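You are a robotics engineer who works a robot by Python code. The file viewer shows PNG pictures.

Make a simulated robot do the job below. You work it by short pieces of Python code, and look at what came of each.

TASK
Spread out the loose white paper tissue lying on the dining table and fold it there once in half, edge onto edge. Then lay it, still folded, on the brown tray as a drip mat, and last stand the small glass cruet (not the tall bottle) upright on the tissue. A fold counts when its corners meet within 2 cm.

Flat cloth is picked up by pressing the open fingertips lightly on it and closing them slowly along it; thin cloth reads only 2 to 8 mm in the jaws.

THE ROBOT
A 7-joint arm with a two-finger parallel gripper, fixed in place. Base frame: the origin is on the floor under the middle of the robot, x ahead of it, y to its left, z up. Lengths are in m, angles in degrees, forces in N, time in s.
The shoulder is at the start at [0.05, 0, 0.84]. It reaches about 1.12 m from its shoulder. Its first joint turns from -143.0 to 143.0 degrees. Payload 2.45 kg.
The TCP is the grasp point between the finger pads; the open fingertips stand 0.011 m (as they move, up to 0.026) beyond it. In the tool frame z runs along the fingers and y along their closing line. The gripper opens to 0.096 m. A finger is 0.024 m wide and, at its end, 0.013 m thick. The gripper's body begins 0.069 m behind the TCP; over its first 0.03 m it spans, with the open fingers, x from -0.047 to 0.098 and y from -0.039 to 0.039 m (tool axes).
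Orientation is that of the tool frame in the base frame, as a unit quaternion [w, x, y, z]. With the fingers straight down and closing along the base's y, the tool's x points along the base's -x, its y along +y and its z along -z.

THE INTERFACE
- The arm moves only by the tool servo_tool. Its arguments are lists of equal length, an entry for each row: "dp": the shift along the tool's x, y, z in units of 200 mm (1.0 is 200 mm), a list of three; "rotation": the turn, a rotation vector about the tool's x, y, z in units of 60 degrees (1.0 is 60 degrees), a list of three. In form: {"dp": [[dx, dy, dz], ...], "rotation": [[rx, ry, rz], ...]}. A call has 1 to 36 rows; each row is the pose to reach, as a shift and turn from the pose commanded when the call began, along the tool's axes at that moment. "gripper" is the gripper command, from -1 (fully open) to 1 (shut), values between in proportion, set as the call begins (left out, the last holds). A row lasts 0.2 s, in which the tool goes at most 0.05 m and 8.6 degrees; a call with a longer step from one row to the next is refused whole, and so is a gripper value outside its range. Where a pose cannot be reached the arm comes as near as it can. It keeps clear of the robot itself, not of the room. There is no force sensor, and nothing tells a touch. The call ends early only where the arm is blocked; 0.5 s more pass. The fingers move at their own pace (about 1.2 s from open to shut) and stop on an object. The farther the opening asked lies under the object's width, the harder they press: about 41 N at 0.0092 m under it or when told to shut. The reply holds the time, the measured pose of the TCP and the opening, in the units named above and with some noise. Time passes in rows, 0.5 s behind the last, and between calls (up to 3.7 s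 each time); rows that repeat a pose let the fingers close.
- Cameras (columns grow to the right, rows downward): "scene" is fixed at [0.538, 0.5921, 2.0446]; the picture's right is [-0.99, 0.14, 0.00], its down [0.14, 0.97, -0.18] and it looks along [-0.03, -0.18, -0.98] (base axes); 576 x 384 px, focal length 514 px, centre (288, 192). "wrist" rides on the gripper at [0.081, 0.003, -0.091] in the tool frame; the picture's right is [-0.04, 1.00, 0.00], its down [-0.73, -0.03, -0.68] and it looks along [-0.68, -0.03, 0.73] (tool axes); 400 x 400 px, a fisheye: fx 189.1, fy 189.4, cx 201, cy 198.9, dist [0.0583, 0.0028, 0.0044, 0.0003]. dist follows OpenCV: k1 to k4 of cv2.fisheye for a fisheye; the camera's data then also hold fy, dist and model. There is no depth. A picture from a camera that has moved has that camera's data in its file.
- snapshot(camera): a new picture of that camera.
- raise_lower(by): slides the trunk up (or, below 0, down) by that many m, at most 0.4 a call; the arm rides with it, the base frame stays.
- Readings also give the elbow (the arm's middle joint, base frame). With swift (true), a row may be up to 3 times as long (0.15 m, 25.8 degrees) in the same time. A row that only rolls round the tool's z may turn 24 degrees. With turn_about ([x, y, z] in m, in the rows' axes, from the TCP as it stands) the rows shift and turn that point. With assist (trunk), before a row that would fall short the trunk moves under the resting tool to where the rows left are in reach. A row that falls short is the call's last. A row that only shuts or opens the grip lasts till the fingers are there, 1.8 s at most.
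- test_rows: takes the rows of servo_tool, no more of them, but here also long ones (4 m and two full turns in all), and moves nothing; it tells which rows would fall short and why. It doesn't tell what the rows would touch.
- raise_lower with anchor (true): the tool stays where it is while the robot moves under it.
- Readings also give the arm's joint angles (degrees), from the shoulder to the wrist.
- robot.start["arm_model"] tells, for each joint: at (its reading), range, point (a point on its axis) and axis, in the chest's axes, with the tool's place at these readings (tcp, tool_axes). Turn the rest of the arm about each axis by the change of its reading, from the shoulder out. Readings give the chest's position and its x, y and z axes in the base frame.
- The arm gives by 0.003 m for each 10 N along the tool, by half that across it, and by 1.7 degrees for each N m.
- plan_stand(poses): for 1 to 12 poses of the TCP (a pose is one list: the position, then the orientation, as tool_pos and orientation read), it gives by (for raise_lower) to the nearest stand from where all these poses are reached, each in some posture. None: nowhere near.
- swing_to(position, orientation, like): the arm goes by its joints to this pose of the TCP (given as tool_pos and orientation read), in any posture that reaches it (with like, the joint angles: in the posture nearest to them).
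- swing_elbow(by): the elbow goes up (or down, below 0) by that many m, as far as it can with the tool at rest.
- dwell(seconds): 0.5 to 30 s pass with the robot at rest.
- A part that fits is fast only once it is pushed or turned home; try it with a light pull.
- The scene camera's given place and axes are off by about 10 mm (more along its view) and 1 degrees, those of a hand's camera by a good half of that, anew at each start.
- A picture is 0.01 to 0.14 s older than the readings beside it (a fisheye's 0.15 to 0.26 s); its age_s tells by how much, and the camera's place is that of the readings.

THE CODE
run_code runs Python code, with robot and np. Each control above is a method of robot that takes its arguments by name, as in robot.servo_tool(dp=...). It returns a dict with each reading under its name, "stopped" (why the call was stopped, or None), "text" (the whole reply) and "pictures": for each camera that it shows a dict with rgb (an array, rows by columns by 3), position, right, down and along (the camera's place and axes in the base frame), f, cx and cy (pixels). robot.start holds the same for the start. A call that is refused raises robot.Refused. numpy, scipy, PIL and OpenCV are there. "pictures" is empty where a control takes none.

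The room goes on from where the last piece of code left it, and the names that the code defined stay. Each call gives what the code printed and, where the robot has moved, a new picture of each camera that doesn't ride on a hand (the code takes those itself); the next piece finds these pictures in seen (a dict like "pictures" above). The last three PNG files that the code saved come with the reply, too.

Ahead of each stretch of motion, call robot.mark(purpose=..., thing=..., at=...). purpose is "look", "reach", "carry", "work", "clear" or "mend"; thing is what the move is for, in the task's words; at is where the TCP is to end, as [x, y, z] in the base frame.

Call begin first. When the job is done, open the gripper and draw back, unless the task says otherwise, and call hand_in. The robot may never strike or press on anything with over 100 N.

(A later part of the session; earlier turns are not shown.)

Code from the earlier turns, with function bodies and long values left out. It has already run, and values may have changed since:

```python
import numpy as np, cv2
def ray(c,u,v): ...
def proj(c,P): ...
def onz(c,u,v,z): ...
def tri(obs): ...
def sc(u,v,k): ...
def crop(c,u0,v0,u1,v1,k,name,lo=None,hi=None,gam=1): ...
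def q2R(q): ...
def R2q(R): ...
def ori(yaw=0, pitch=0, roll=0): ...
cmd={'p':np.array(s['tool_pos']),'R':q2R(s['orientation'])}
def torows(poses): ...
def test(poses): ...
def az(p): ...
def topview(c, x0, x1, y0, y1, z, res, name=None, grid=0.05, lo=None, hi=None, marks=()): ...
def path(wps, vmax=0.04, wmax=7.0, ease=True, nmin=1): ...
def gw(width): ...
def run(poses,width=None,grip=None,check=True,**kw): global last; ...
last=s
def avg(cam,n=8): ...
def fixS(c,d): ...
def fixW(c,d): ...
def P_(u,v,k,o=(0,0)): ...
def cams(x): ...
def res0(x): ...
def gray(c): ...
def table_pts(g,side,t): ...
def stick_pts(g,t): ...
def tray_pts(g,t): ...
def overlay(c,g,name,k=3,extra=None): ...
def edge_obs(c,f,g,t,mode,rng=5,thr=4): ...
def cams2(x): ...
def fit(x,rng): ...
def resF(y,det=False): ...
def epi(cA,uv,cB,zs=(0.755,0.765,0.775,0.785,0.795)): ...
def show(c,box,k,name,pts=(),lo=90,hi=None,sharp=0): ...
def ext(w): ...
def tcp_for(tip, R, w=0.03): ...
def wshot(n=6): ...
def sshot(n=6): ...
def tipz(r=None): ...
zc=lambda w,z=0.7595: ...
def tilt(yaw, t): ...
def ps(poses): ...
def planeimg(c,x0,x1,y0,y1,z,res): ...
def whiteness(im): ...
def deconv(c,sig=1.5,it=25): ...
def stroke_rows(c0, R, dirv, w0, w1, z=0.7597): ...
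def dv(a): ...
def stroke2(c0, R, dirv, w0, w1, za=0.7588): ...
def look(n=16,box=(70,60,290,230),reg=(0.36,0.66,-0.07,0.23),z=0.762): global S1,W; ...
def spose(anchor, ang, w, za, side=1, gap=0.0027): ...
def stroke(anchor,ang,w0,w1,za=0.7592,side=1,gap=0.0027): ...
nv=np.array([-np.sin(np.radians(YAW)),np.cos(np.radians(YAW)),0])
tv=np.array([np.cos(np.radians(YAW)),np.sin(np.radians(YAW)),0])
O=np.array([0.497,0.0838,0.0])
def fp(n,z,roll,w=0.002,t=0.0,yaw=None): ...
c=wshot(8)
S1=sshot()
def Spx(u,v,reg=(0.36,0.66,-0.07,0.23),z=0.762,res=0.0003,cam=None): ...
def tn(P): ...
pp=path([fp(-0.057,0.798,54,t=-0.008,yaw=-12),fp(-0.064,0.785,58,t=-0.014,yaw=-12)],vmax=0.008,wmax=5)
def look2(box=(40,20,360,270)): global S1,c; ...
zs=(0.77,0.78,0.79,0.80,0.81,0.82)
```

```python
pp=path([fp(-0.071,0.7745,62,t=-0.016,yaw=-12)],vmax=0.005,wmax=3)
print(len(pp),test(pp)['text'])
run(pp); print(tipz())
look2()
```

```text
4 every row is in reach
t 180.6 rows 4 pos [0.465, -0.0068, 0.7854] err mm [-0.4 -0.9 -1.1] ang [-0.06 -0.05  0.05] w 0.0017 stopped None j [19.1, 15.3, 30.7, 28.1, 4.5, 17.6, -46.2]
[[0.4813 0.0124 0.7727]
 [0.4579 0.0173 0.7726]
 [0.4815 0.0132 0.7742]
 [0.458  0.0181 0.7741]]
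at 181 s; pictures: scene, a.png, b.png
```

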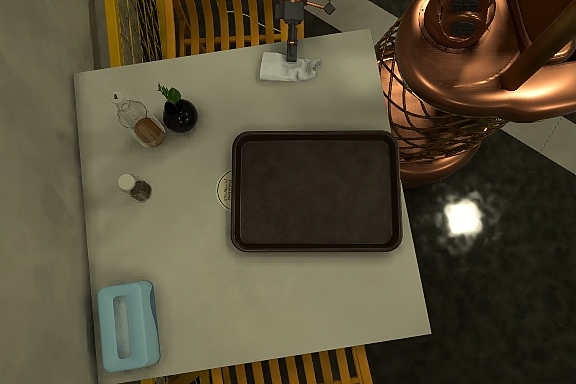

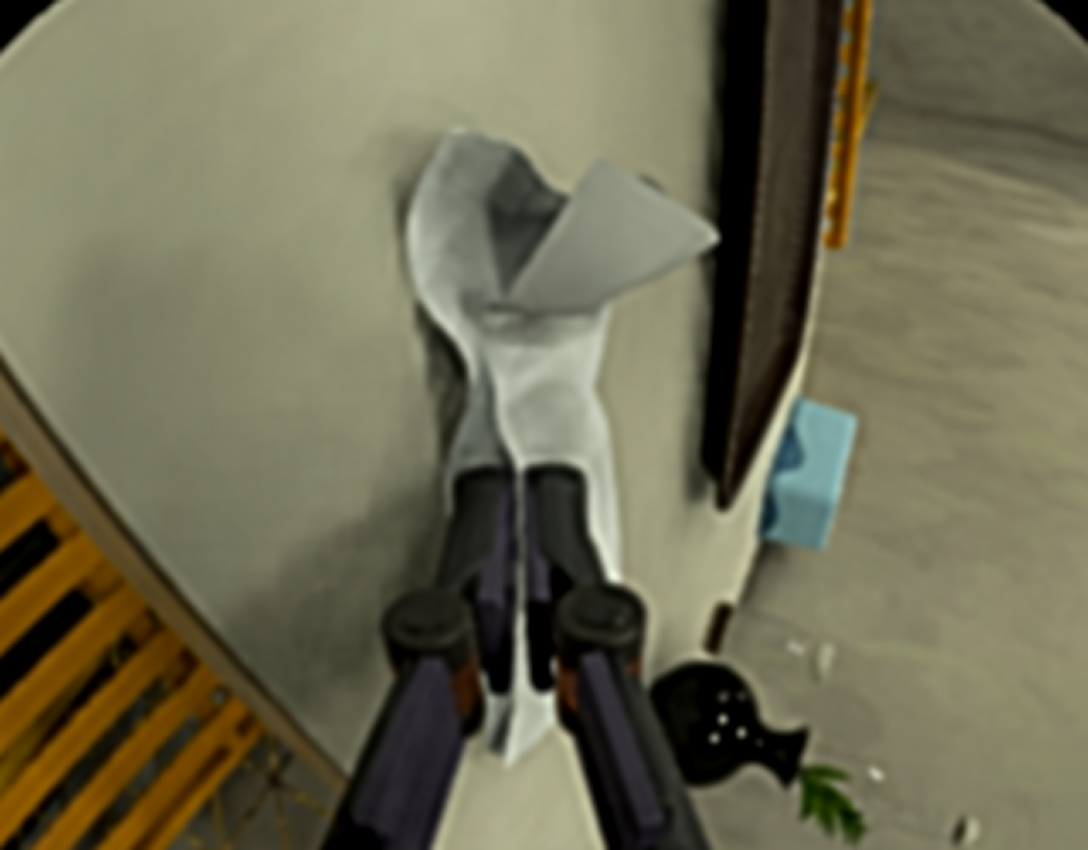

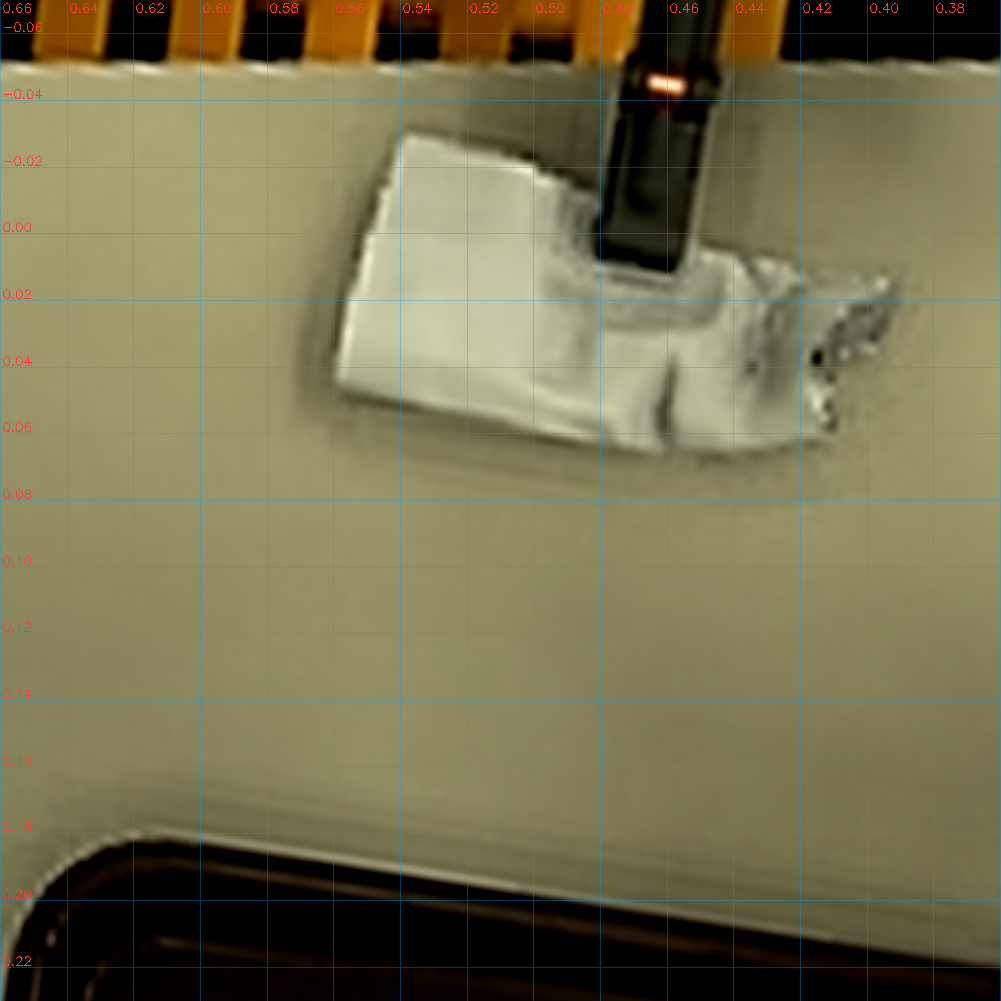

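```python
print(cmd)
look2((0,0,400,400)) if False else None
```

```text
{'p': array([ 0.4653998 , -0.00588926,  0.786495  ]), 'R': Rotation.from_matrix(array([[-9.78147601e-01,  9.76086264e-02,  1.83575127e-01],
                            [ 2.07911691e-01,  4.59212483e-01,  8.63653070e-01],
                            [-1.38777878e-17,  8.82947593e-01, -4.69471563e-01]]))}
at 181 s; pictures: none, as the robot has not moved
```

```python
look2()
show(deconv(c,it=5),(0,0,400,400),2.2,'c.png',lo=10,hi=210)
```

```text
at 181 s; pictures: a.png, b.png, c.png
```

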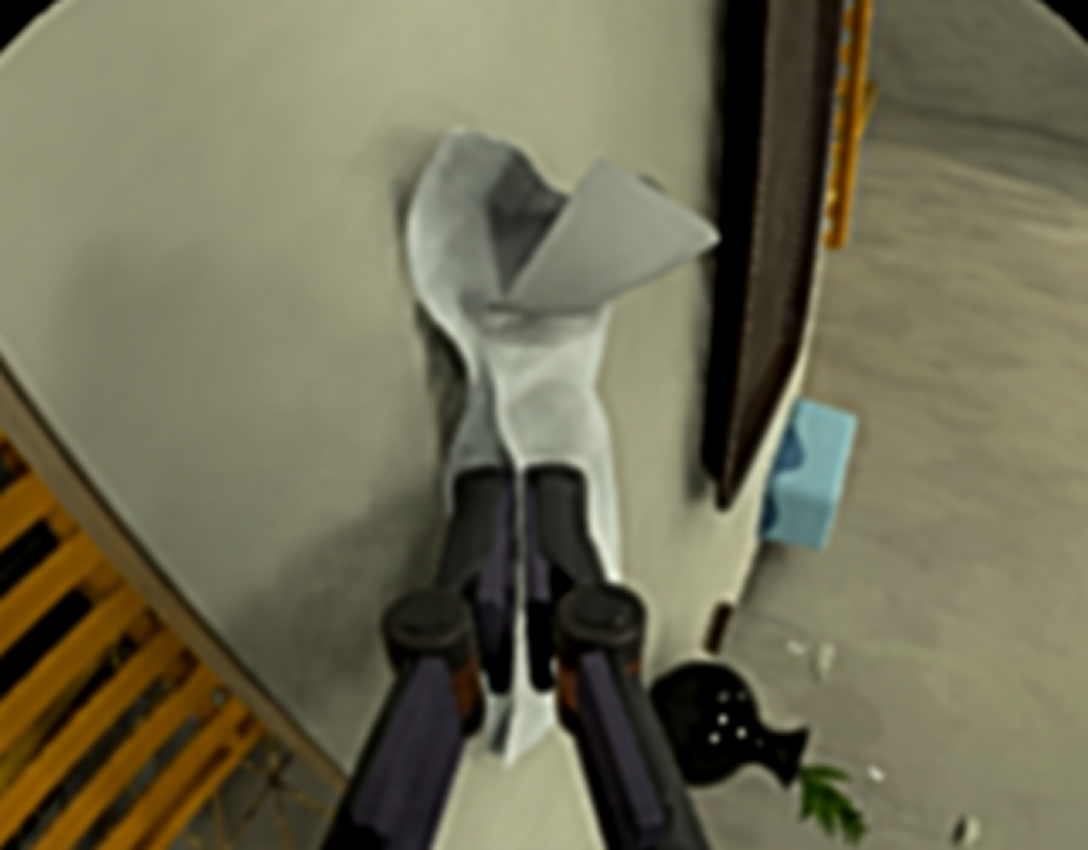

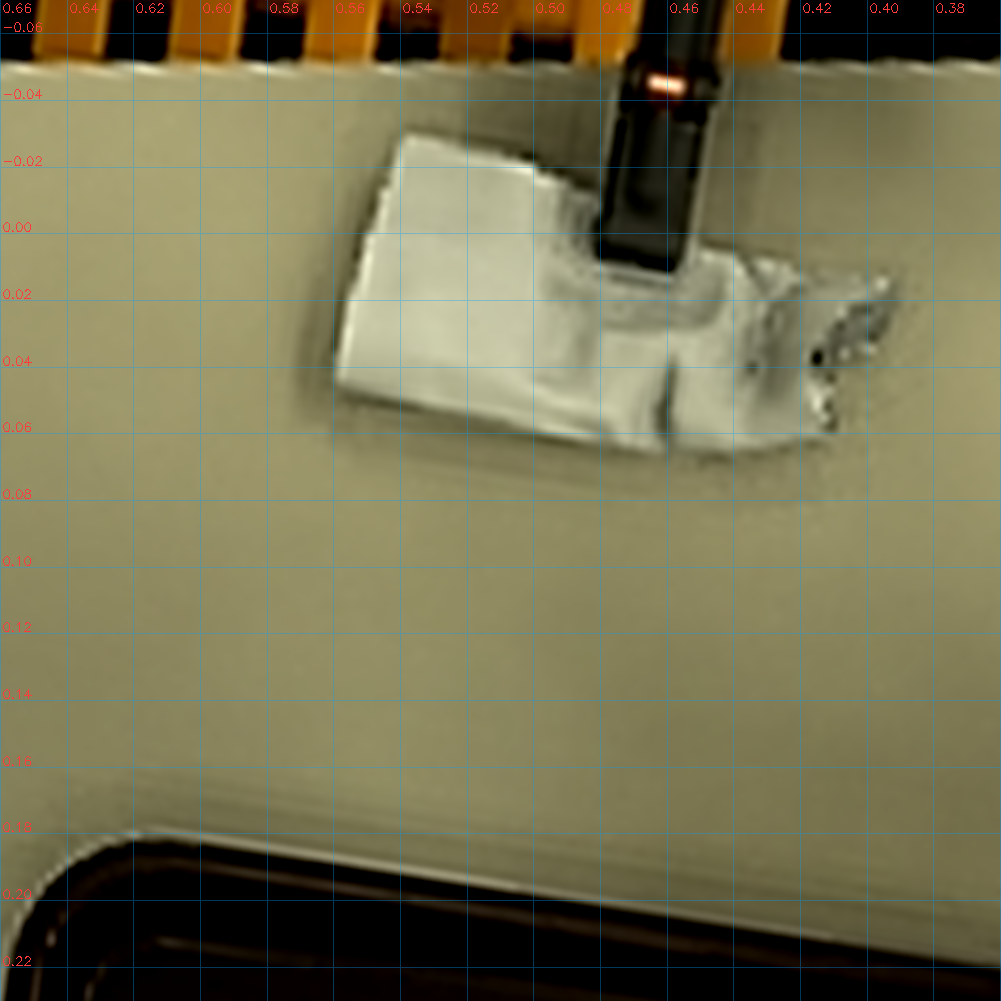

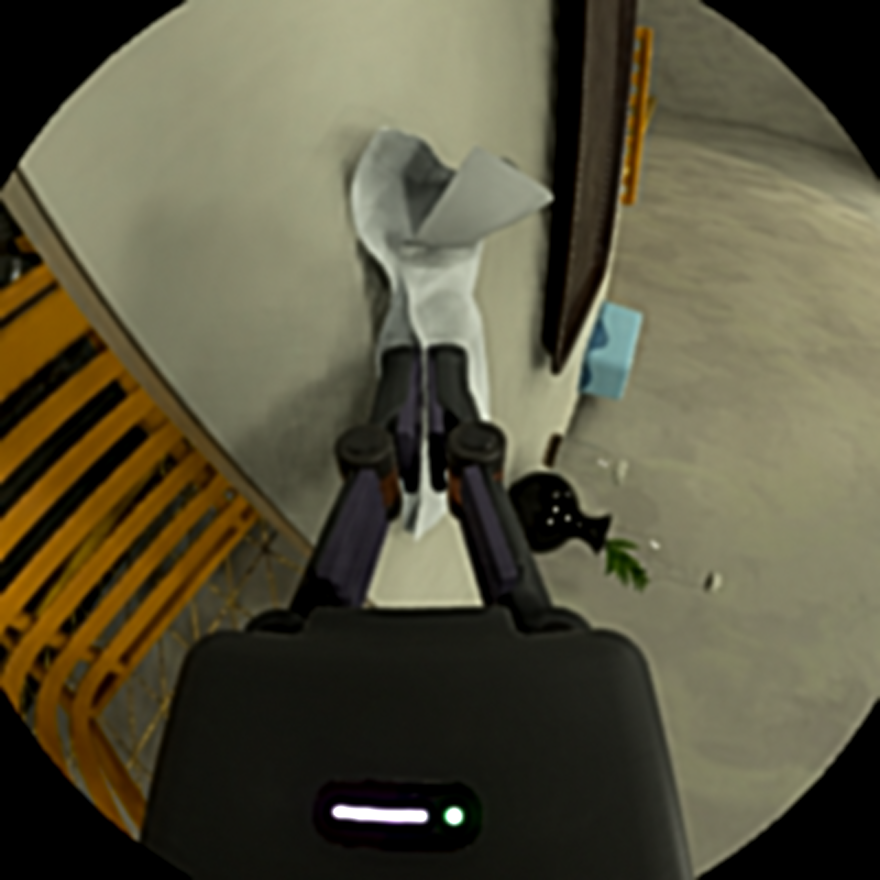

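```python
def Wp(u,v): return P_(u,v,3.4,(40,20))
for nm,(u,v) in dict(D=(718,237),E=(603,162),C=(458,130),F=(497,305),A=(508,765),G1=(605,310)).items():
    print(nm)
    for z in (0.76,0.77,0.78,0.79,0.80,0.81,0.82):
        P=onz(c,*Wp(u,v),z); s=proj(S1,P)[0]; q=onz(S1,*s,0.762)
        print('   z',z,np.round(P,3),'in top view at',np.round(q[:2],3),'px',int((0.66-q[0])/0.0003),int((q[1]+0.07)/0.0003))
S2=sshot(24)
im=topview(deconv(S2,it=6),0.37,0.50,-0.02,0.09,0.762,0.00013,'b.png',grid=0.02,lo=30,hi=220)
```

```text
D
   z 0.76 [0.486 0.225 0.76 ] in top view at [0.486 0.225] px 580 984
   z 0.77 [0.47  0.186 0.77 ] in top view at [0.47  0.184] px 633 845
   z 0.78 [0.455 0.148 0.78 ] in top view at [0.454 0.142] px 687 705
   z 0.79 [0.44 0.11 0.79] in top view at [0.437 0.099] px 741 562
   z 0.8 [0.425 0.071 0.8  ] in top view at [0.421 0.055] px 797 416
   z 0.81 [0.409 0.033 0.81 ] in top view at [0.404 0.011] px 853 268
   z 0.82 [ 0.394 -0.006  0.82 ] in top view at [ 0.387 -0.034] px 910 118
E
   z 0.76 [0.418 0.102 0.76 ] in top view at [0.418 0.103] px 806 575
   z 0.77 [0.411 0.079 0.77 ] in top view at [0.411 0.076] px 831 487
   z 0.78 [0.405 0.057 0.78 ] in top view at [0.403 0.049] px 856 398
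   z 0.79 [0.399 0.035 0.79 ] in top view at [0.395 0.022] px 881 307
   z 0.8 [0.392 0.013 0.8  ] in top view at [ 0.388 -0.005] px 907 215
   z 0.81 [ 0.386 -0.01   0.81 ] in top view at [ 0.38  -0.033] px 934 122
   z 0.82 [ 0.38  -0.032  0.82 ] in top view at [ 0.372 -0.062] px 960 27
C
   z 0.76 [0.393 0.039 0.76 ] in top view at [0.394 0.04 ] px 888 365
   z 0.77 [0.39  0.025 0.77 ] in top view at [0.389 0.021] px 902 303
   z 0.78 [0.387 0.011 0.78 ] in top view at [0.385 0.002] px 917 241
   z 0.79 [ 0.384 -0.003  0.79 ] in top view at [ 0.38  -0.017] px 932 177
   z 0.8 [ 0.381 -0.017  0.8  ] in top view at [ 0.376 -0.036] px 947 112
   z 0.81 [ 0.377 -0.031  0.81 ] in top view at [ 0.371 -0.056] px 963 46
   z 0.82 [ 0.374 -0.045  0.82 ] in top view at [ 0.366 -0.076] px 979 -19
F
   z 0.76 [0.432 0.04  0.76 ] in top view at [0.432 0.041] px 759 369
   z 0.77 [0.424 0.026 0.77 ] in top view at [0.423 0.022] px 790 307
   z 0.78 [0.415 0.012 0.78 ] in top view at [0.414 0.003] px 821 244
   z 0.79 [ 0.407 -0.003  0.79 ] in top view at [ 0.404 -0.016] px 852 180
   z 0.8 [ 0.399 -0.017  0.8  ] in top view at [ 0.395 -0.036] px 884 114
   z 0.81 [ 0.391 -0.031  0.81 ] in top view at [ 0.385 -0.055] px 917 48
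   z 0.82 [ 0.383 -0.045  0.82 ] in top view at [ 0.375 -0.076] px 950 -18
A
   z 0.76 [ 0.574 -0.007  0.76 ] in top view at [ 0.574 -0.006] px 285 213
   z 0.77 [ 0.547 -0.015  0.77 ] in top view at [ 0.547 -0.019] px 375 170
   z 0.78 [ 0.521 -0.023  0.78 ] in top view at [ 0.52  -0.032] px 466 127
   z 0.79 [ 0.494 -0.031  0.79 ] in top view at [ 0.492 -0.045] px 558 83
   z 0.8 [ 0.467 -0.039  0.8  ] in top view at [ 0.464 -0.059] px 652 38
   z 0.81 [ 0.44  -0.047  0.81 ] in top view at [ 0.436 -0.072] px 747 -7
   z 0.82 [ 0.413 -0.055  0.82 ] in top view at [ 0.407 -0.086] px 844 -53
G1
   z 0.76 [0.461 0.094 0.76 ] in top view at [0.461 0.095] px 663 550
   z 0.77 [0.449 0.073 0.77 ] in top view at [0.448 0.07 ] px 706 466
   z 0.78 [0.437 0.052 0.78 ] in top view at [0.435 0.044] px 749 380
   z 0.79 [0.425 0.03  0.79 ] in top view at [0.422 0.018] px 793 292
   z 0.8 [0.413 0.009 0.8  ] in top view at [ 0.409 -0.009] px 837 203
   z 0.81 [ 0.401 -0.012  0.81 ] in top view at [ 0.395 -0.036] px 882 113
   z 0.82 [ 0.389 -0.033  0.82 ] in top view at [ 0.381 -0.063] px 928 21
at 181 s; pictures: b.png
```

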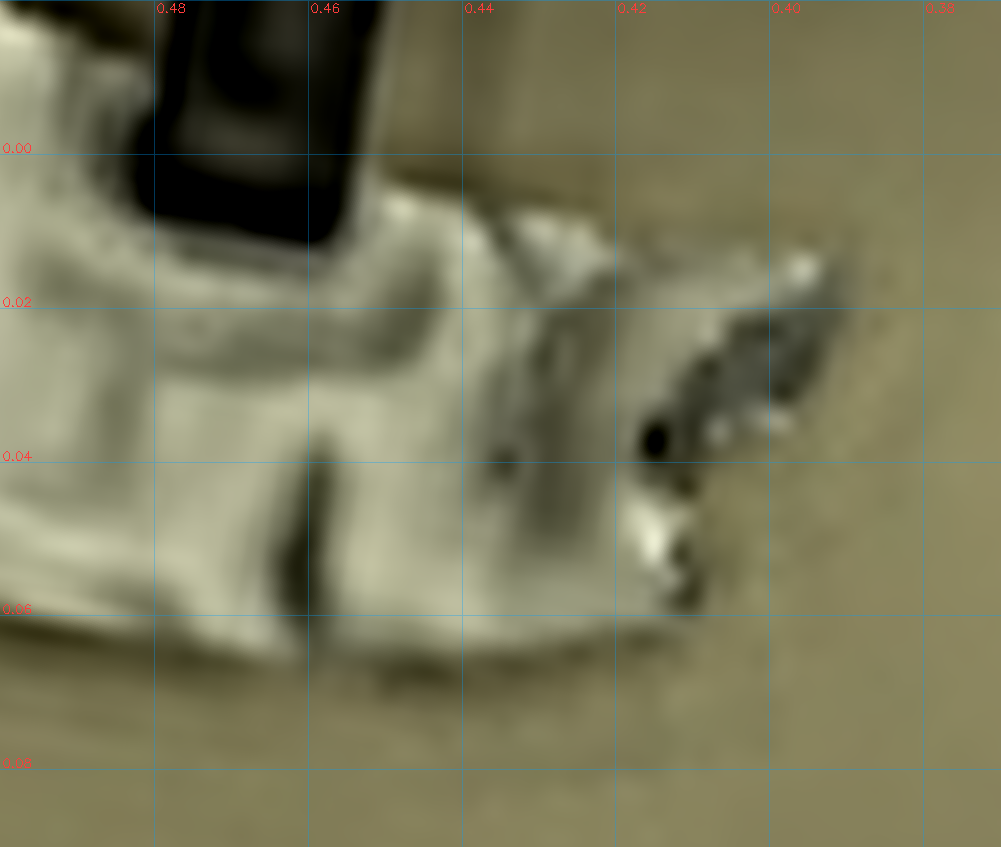

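```python
show(S2,(0,0,576,384),2,'a.png',lo=0,hi=230)
print(last['text'])
```

```text
time_s: 180.6
tool_pos: [0.465, -0.0068, 0.7854]
orientation: [0.054, 0.089, 0.853, 0.512]
width: 0.0017
joint angles: [19.1, 15.3, 30.7, 28.1, 4.5, 17.6, -46.2]
elbow: [0.2874, -0.2837, 1.0861]
joints allow a turn about the tool's z of: [250.0, -130.0]
trunk travel left (down, up): [-0.5, 0.14]
chest position: [0.0005, -0.0004, 0.9233]
chest axes: [[1.0, 0.0, 0.0], [0.0, 1.0, 0.0], [0.0, 0.0, 1.0]]
at 181 s; pictures: a.png
```

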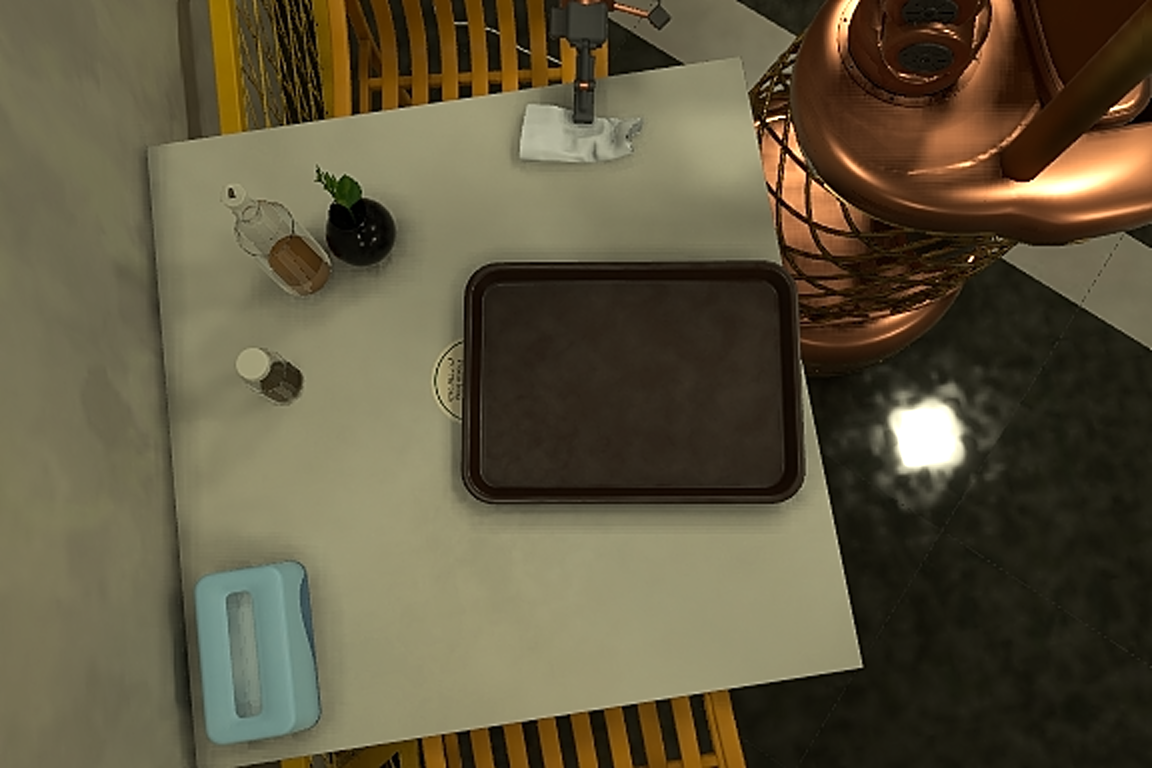

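```python
p0,R_=fp(-0.071,0.7745,62,t=-0.016,yaw=-12)
nd=dv(-12+90); nd=np.array([nd[0],nd[1],0.0])
up=np.array([0,0,1.0])
pe=p0+up*0.005-nd*0.033
robot.mark(purpose="clear",thing="white paper tissue",at=list(map(float,pe)))
rows=[(p0+up*0.003,R_),(p0+up*0.0045,R_),(p0+up*0.0045-nd*0.002,R_)]+[(p0+up*0.0045-nd*d,R_) for d in (0.006,0.012,0.019,0.026,0.031)]+[(pe,R_)]
print(test(rows)['text'])
run(rows,width=0.012)
look2()
```

```text
every row is in reach
t 183.0 rows 9 pos [0.4607, -0.0376, 0.7888] err mm [ 2.2  0.6 -2.7] ang [-0.15  0.    0.2 ] w 0.0115 stopped None j [23.3, 15.5, 27.7, 27.3, 8.3, 19.3, -49.1]
at 183 s; pictures: scene, a.png, b.png
```

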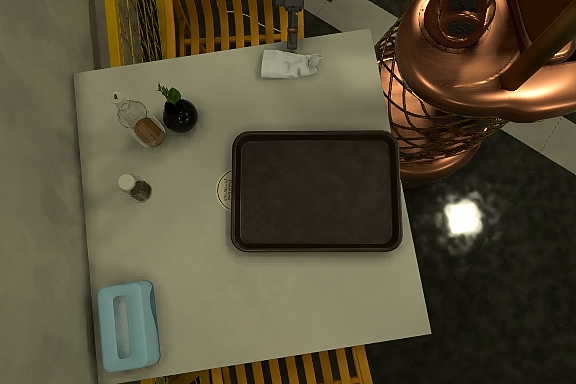

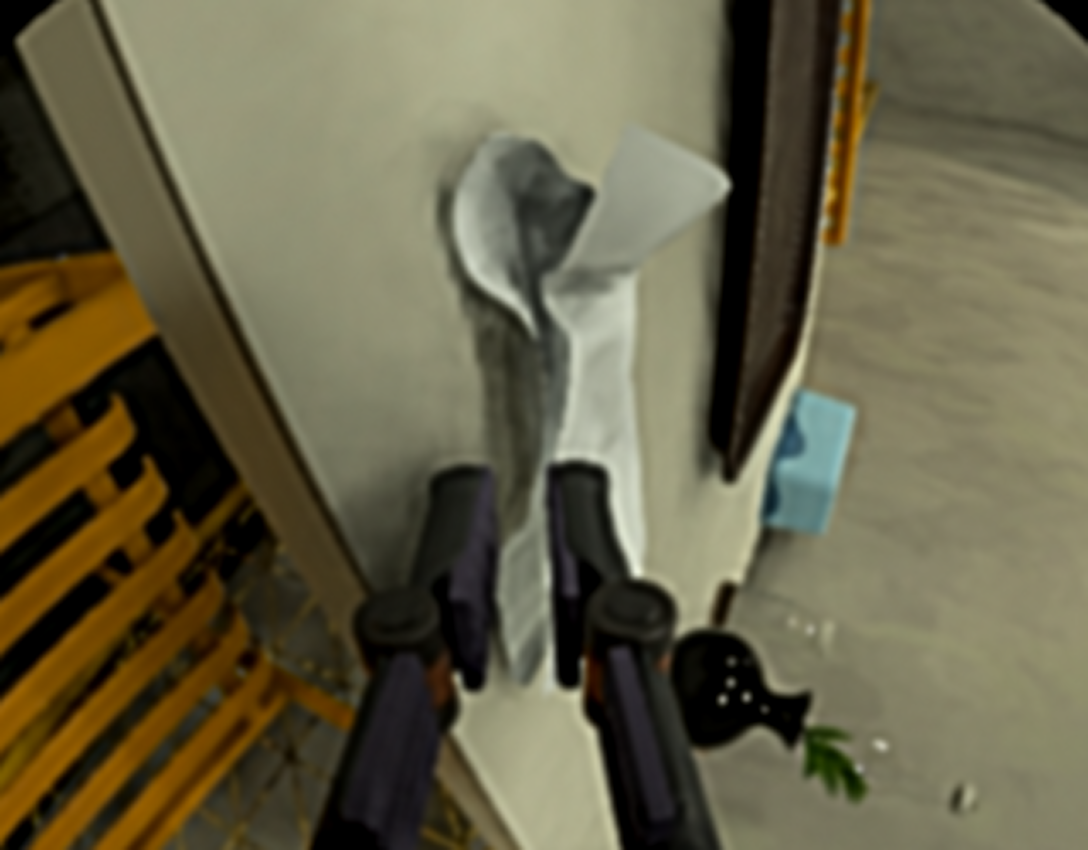

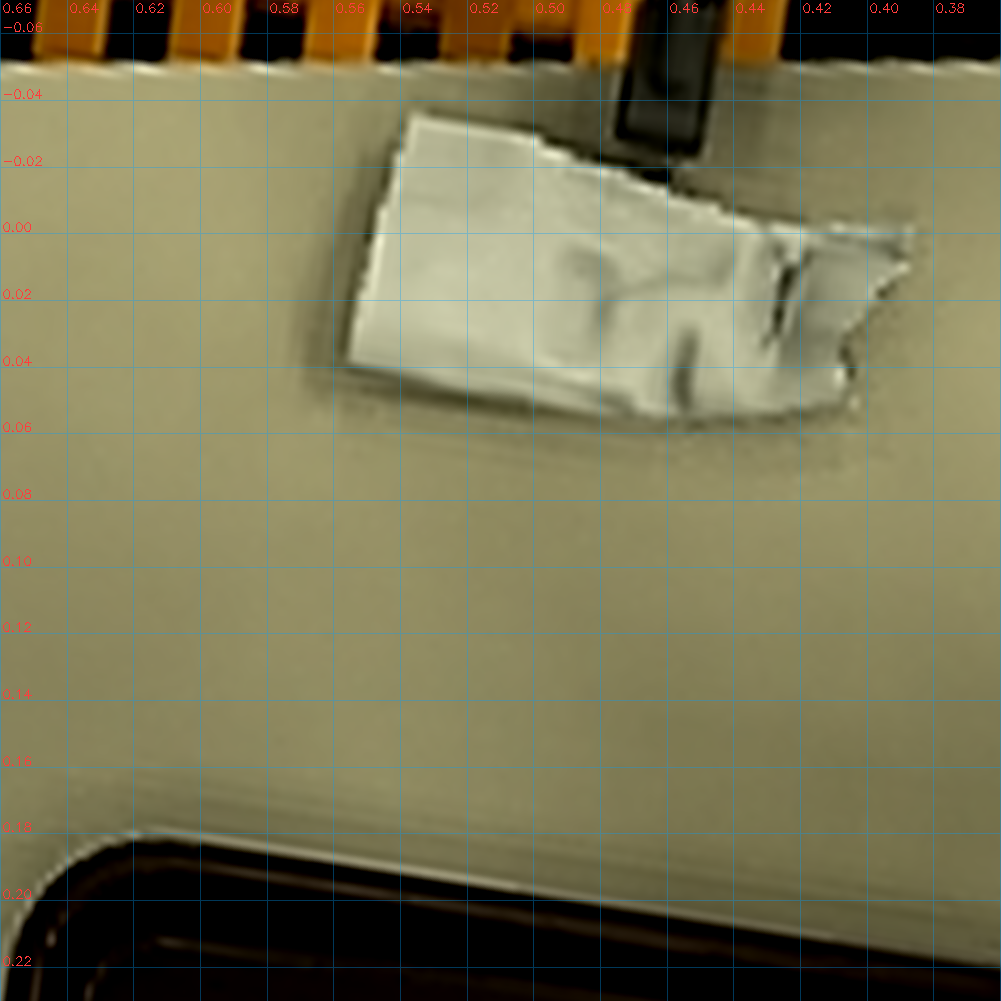

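```python
cA=c; SA=S1
p1,R1=cmd['p'].copy(),cmd['R']
zt=R1.apply([0,0,1])
Rm=ori(-12,0,32); pm=np.array([0.435,-0.012,0.835])-Rm.apply([0,0,0.0255])
robot.mark(purpose="reach",thing="white paper tissue",at=[0.41,0.02,0.855])
rows=path([(p1-zt*0.008+up*0.012,R1),(p1-zt*0.006+up*0.04,ori(-12,0,55)),(pm,Rm)],vmax=0.025)
print(test(rows)['text'])
run(rows,width=0.012)
look2(); cB=c
```

```text
every row is in reach
t 184.9 rows 7 pos [0.4306, -0.0265, 0.855] err mm [-1.6 -1.3 -1.6] ang [ 0.23 -0.08 -0.32] w 0.0115 stopped None j [23.0, 6.8, 11.7, 32.1, 13.5, 13.6, -28.4]
at 185 s; pictures: scene, a.png, b.png
```

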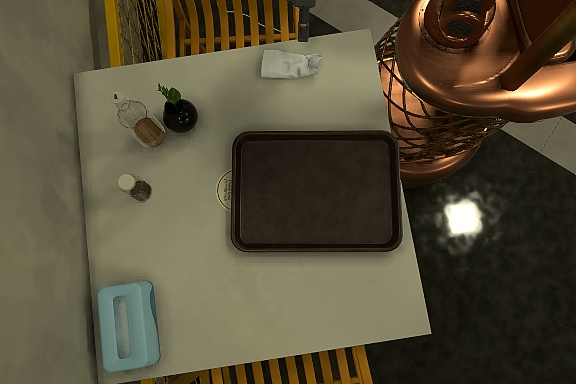

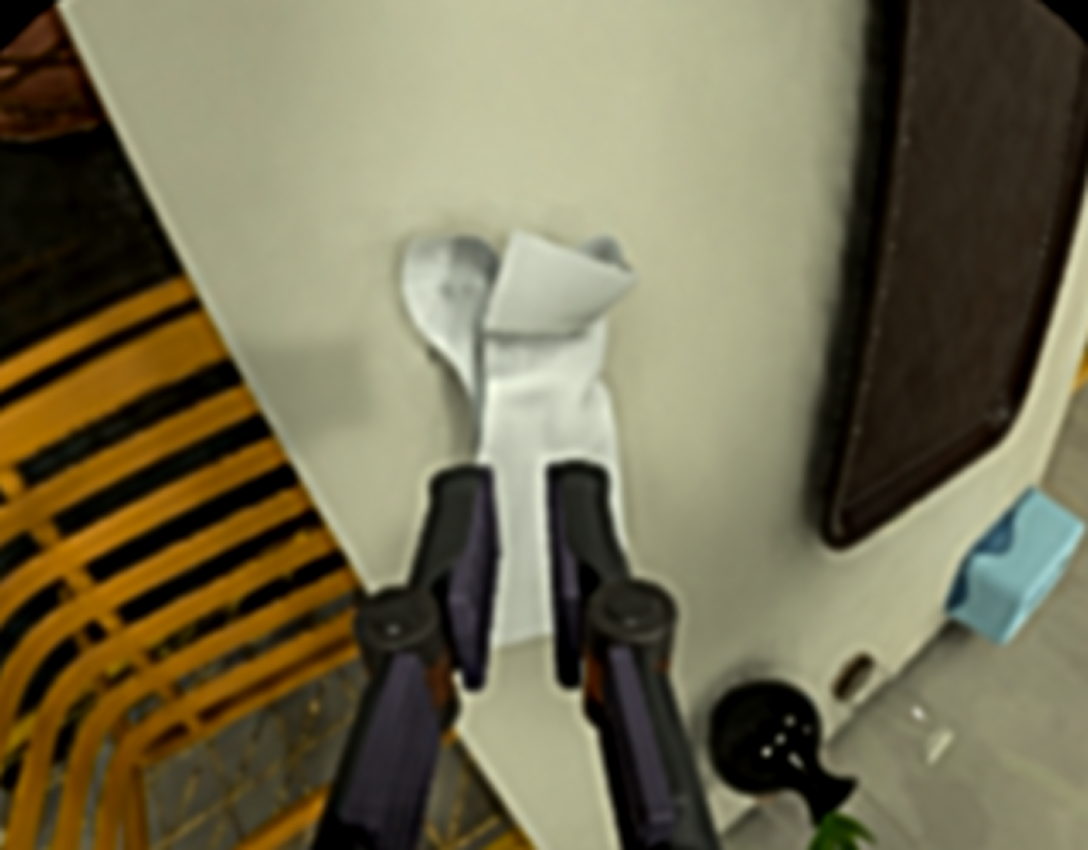

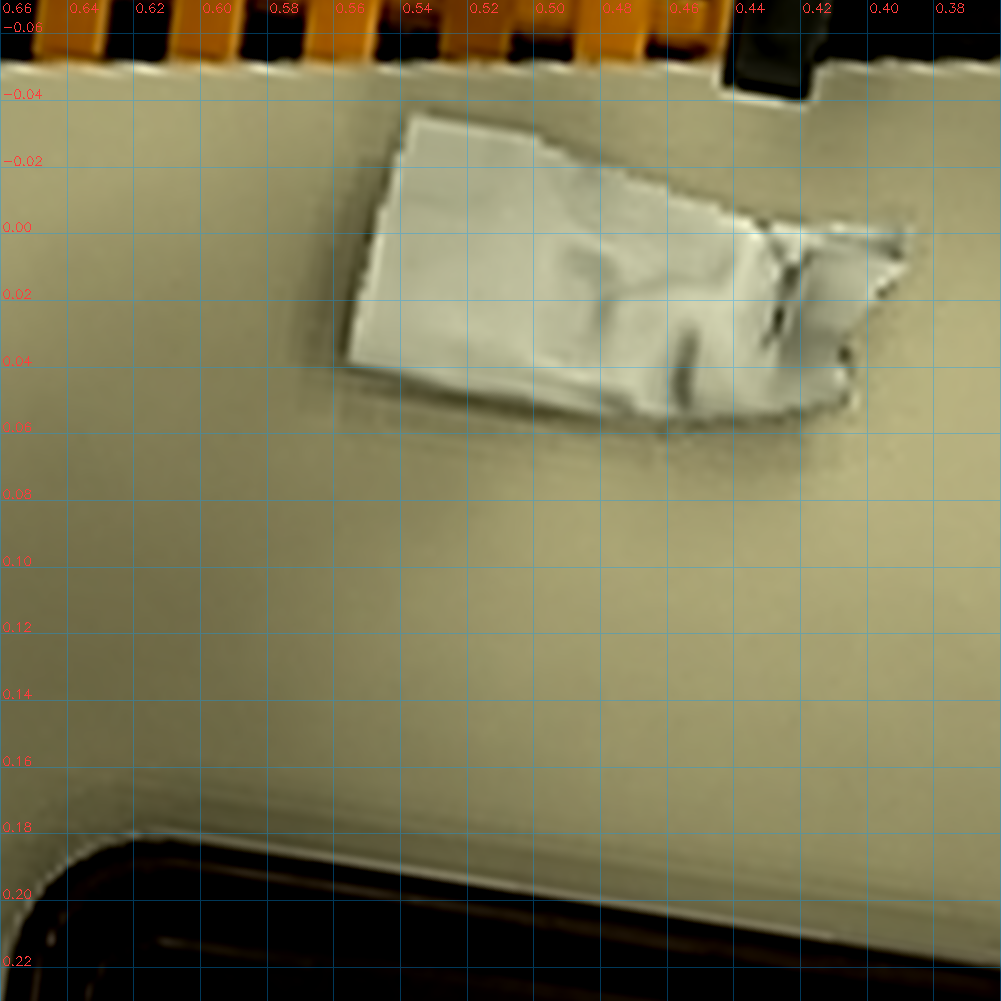

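```python
pairs=dict(D=((632,124),(518,231)),H=((731,185),(636,278)),F=((552,283),(484,331)),G=((637,272),(585,332)),C=((495,137),(412,238)),Cm=((455,205),(402,280)),Cl=((592,188),(500,250)))
for k,(a,b) in pairs.items():
    P,e=tri([(cA,*Wp(*a)),(cB,*Wp(*b))]); s=proj(S1,P)[0]; q=onz(S1,*s,0.762)
    print(k,P.round(4),e,'topview',q[:2].round(3))
show(deconv(cB,it=6),(140,70,250,160),9,'a.png',lo=60,hi=230)
show(deconv(cA,it=6),(155,45,265,135),9,'c.png',lo=30,hi=200)
```

```text
D [0.3906 0.0267 0.7899] [0.0014, 0.0014] topview [0.387 0.014]
H [0.4094 0.0504 0.8038] [0.0009, 0.0009] topview [0.405 0.032]
F [0.4212 0.0162 0.7733] [0.0028, 0.0028] topview [0.42  0.011]
G [0.431  0.0447 0.7817] [0.0021, 0.0021] topview [0.429 0.036]
C [0.3872 0.0054 0.7722] [0.002, 0.002] topview [0.386 0.001]
Cm [0.3992 0.0016 0.7632] [0.0019, 0.0019] topview [0.399 0.001]
Cl [0.4    0.0241 0.781 ] [0.0048, 0.0048] topview [0.398 0.016]
at 185 s; pictures: a.png, c.png
```

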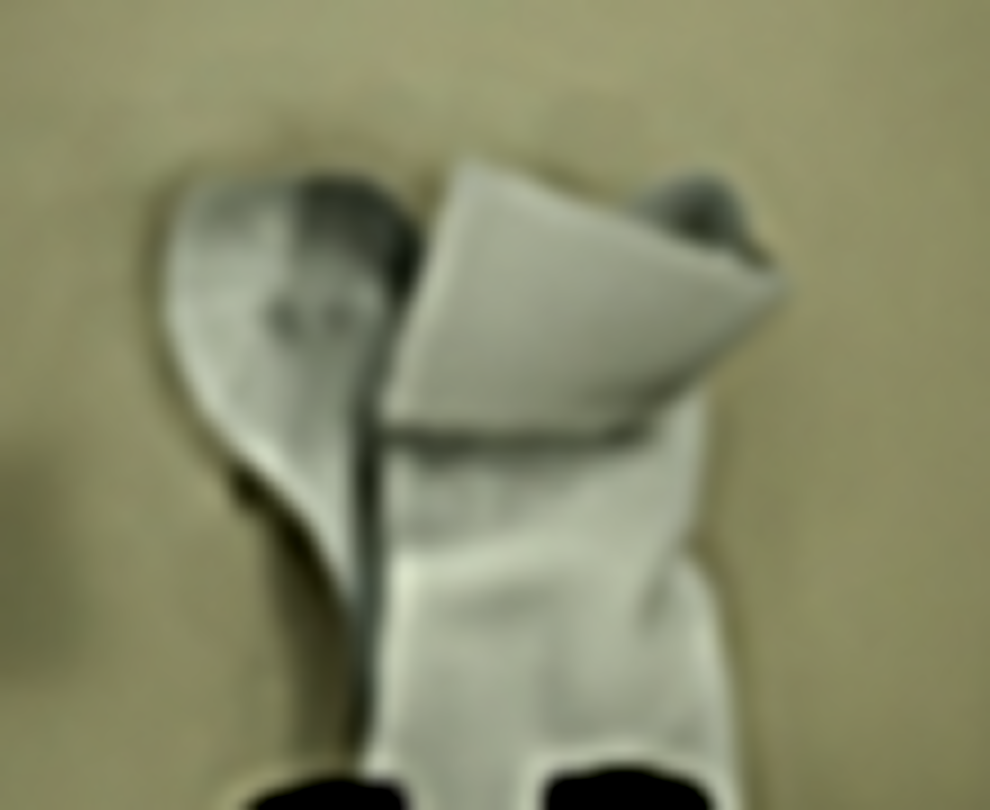

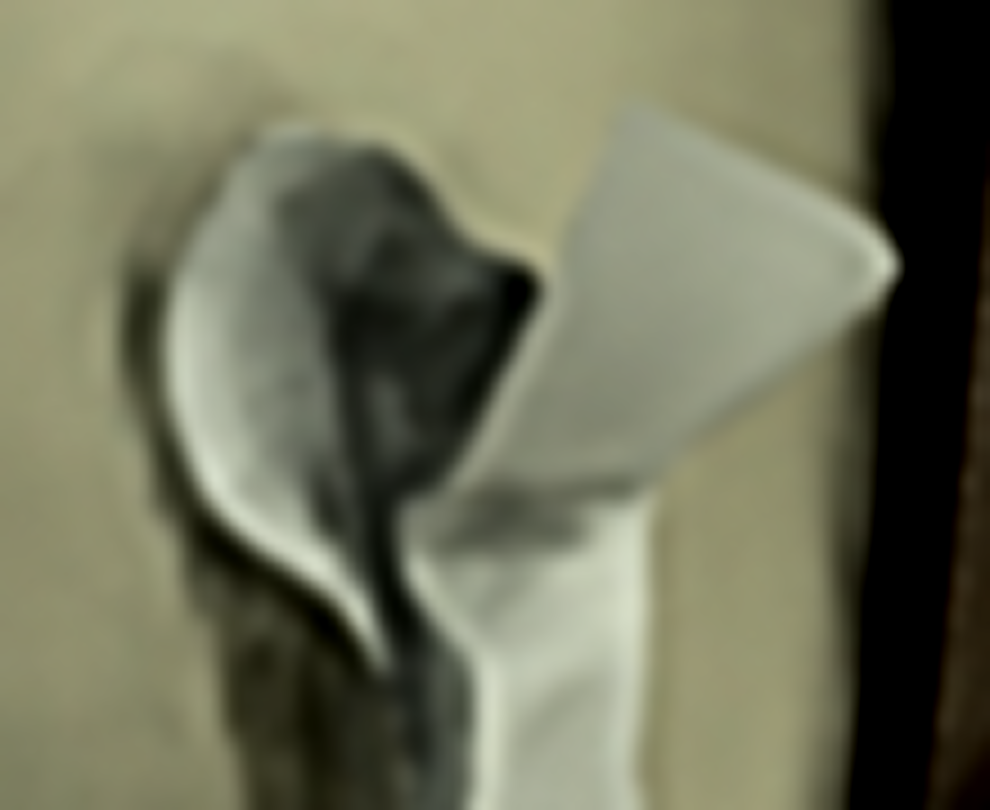

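```python
Rv=ori(-12,0,0)
def vp(x,y,z,w=0.012,R=None):
    R=Rv if R is None else R
    return (np.array([x,y,z])-R.apply([0,0,ext(w)]),R)
robot.mark(purpose="work",thing="white paper tissue",at=list(map(float,vp(0.402,0.021,0.785)[0])))
rows=path([vp(0.409,0.035,0.826,R=ori(-12,0,4)),vp(0.406,0.040,0.808)],vmax=0.02)
run(rows,width=0.012)
look2(); cC=c
```

```text
t 186.7 rows 7 pos [0.406, 0.0413, 0.832] err mm [ 0.   1.3 -1.8] ang [-0.11  0.01  0.07] w 0.0115 stopped None j [-5.3, 4.7, -7.8, 33.7, 27.8, 11.2, -2.5]
at 187 s; pictures: scene, a.png, b.png
```

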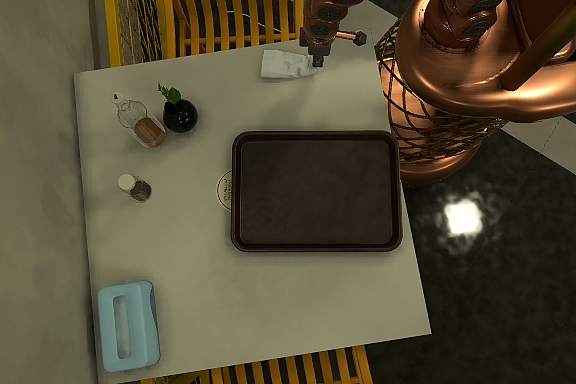

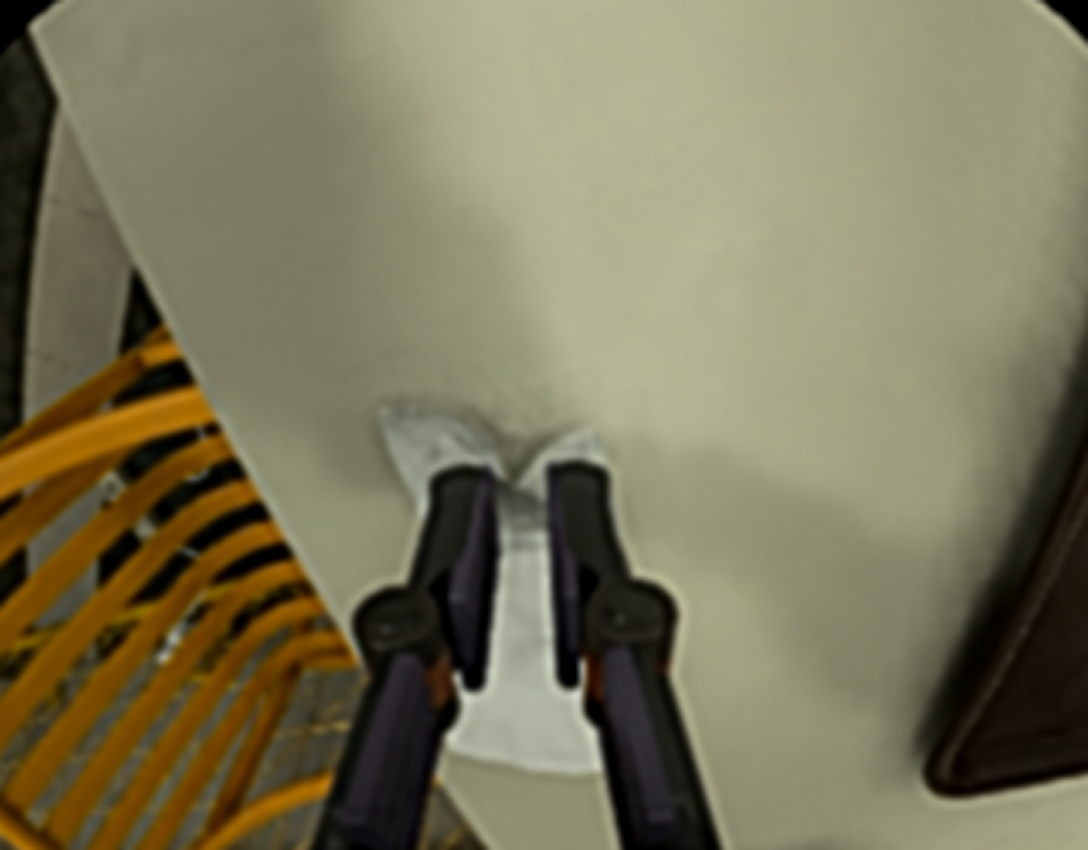

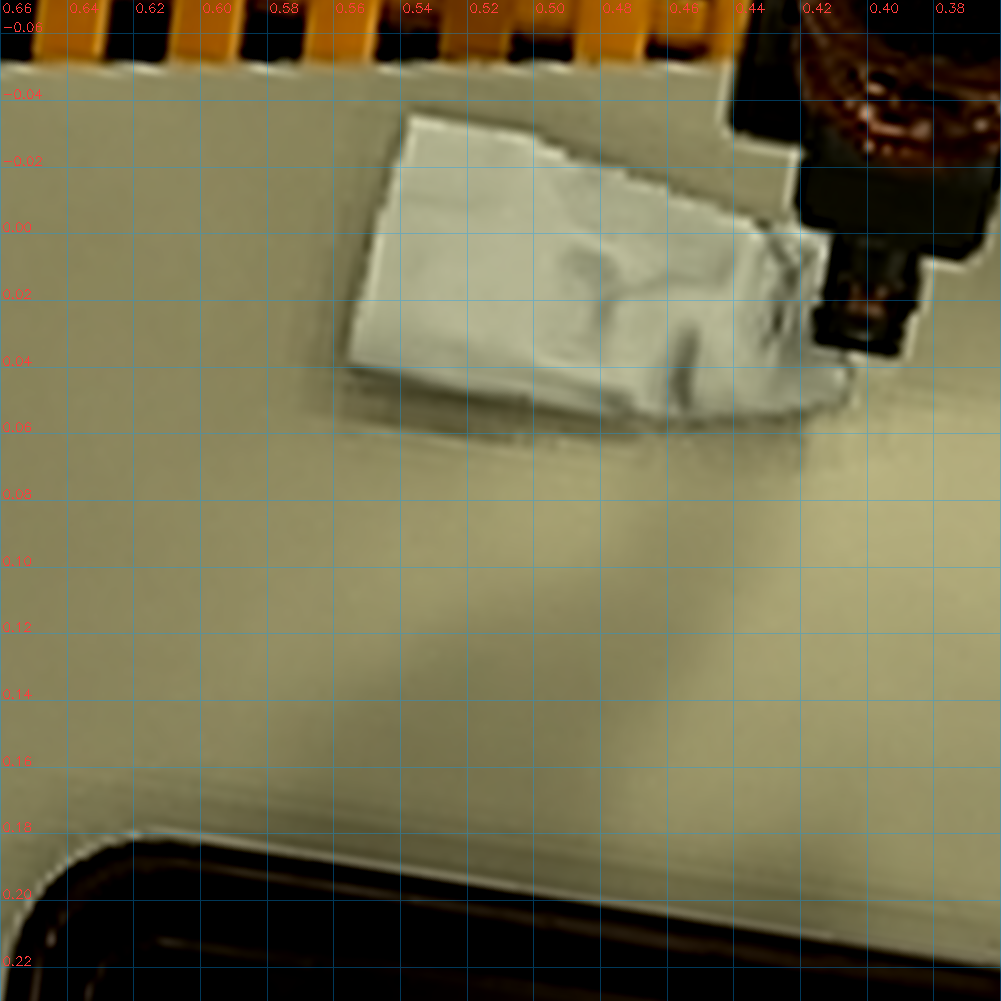

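```python
for nm,(u,v) in dict(C=(378,403),Cl=(515,482),Fb=(592,428)).items():
    print(nm,[np.round(onz(cC,*Wp(u,v),z),3) for z in (0.76,0.77,0.78)])
print(tri([(cC,*Wp(378,403)),(cB,*Wp(412,238)),(cA,*Wp(495,137))]))
print(tri([(cC,*Wp(592,428)),(cB,*Wp(606,236))]))
rows=path([vp(0.4045,0.032,0.798),vp(0.403,0.024,0.786)],vmax=0.008)
run(rows,width=0.012)
look2(); cD=c
```

```text
C [array([0.39 , 0.002, 0.76 ]), array([0.386, 0.006, 0.77 ]), array([0.383, 0.009, 0.78 ])]
Cl [array([0.425, 0.032, 0.76 ]), array([0.42 , 0.034, 0.77 ]), array([0.414, 0.036, 0.78 ])]
Fb [array([0.413, 0.059, 0.76 ]), array([0.408, 0.059, 0.77 ]), array([0.403, 0.06 , 0.78 ])]
(array([0.38681575, 0.00590059, 0.77144266]), [0.0011, 0.0015, 0.0026])
(array([0.40314815, 0.05962713, 0.78008692]), [0.0, 0.0])
t 188.3 rows 5 pos [0.4043, 0.0238, 0.8096] err mm [ 1.3 -0.2 -2.2] ang [-0.01 -0.11  0.07] w 0.0115 stopped None j [-3.2, 5.6, -6.3, 34.3, 26.4, 9.3, -4.8]
at 189 s; pictures: scene, a.png, b.png
```

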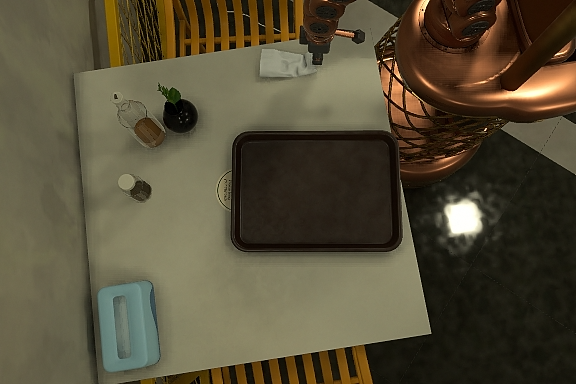

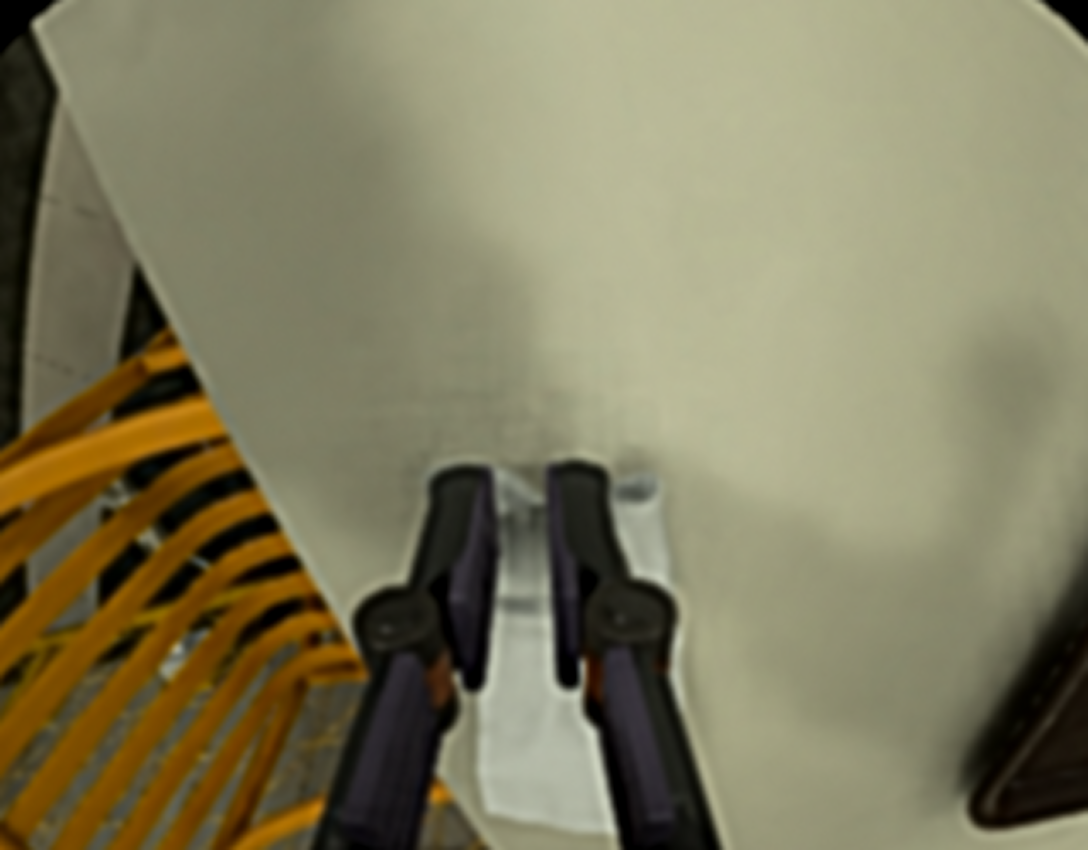

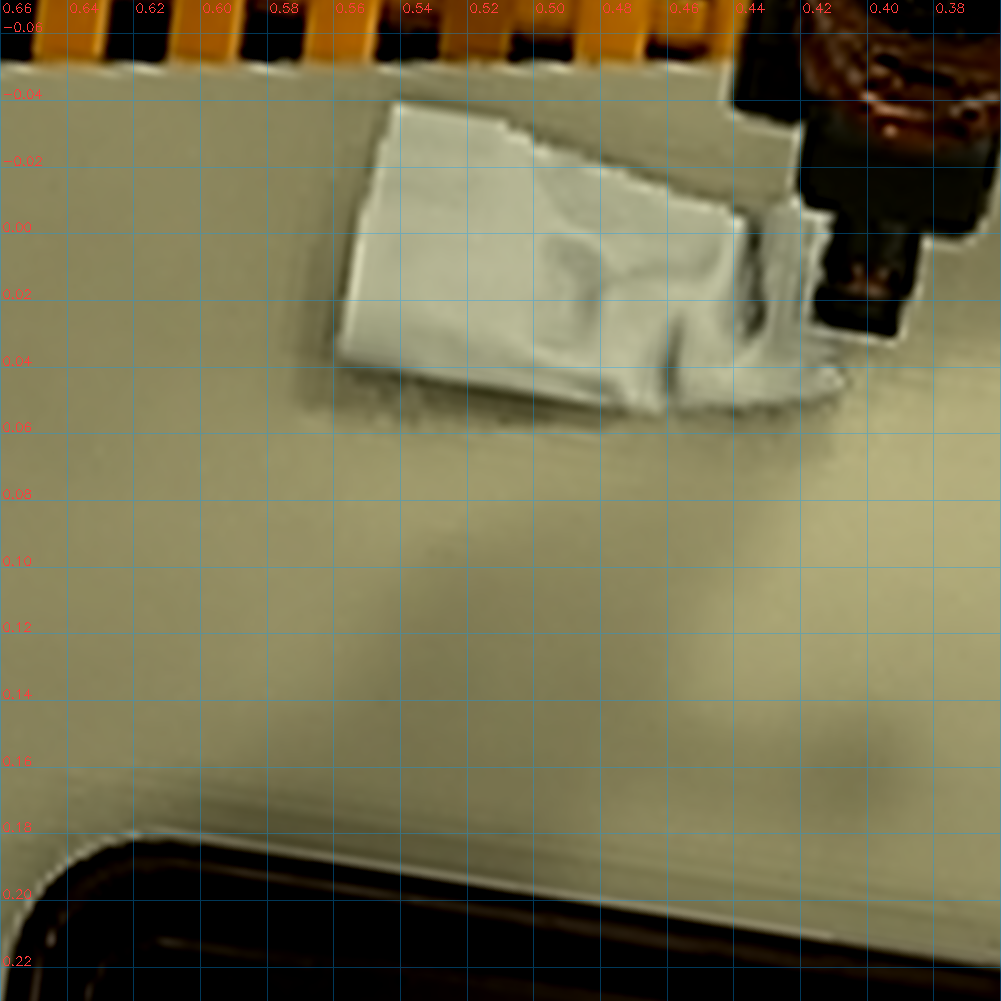

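```python
c=wshot(20)
show(deconv(c,it=6),(145,130,255,220),9,'a.png',lo=60,hi=220)
S2=sshot(24)
im=topview(deconv(S2,it=6),0.37,0.50,-0.04,0.07,0.762,0.00013,'b.png',grid=0.02,lo=30,hi=220)
for P in [(0.387,0.006,0.771),(0.39,0.008,0.78),(0.395,0.0,0.765),(0.40,0.0,0.775)]:
    uv=proj(c,P)[0]; print(P,((uv-[145,130]+.5)*9).round())
```

```text
(0.387, 0.006, 0.771) [182. 181.]
(0.39, 0.008, 0.78) [200. 255.]
(0.395, 0.0, 0.765) [161. 239.]
(0.4, 0.0, 0.775) [163. 338.]
at 189 s; pictures: a.png, b.png
```

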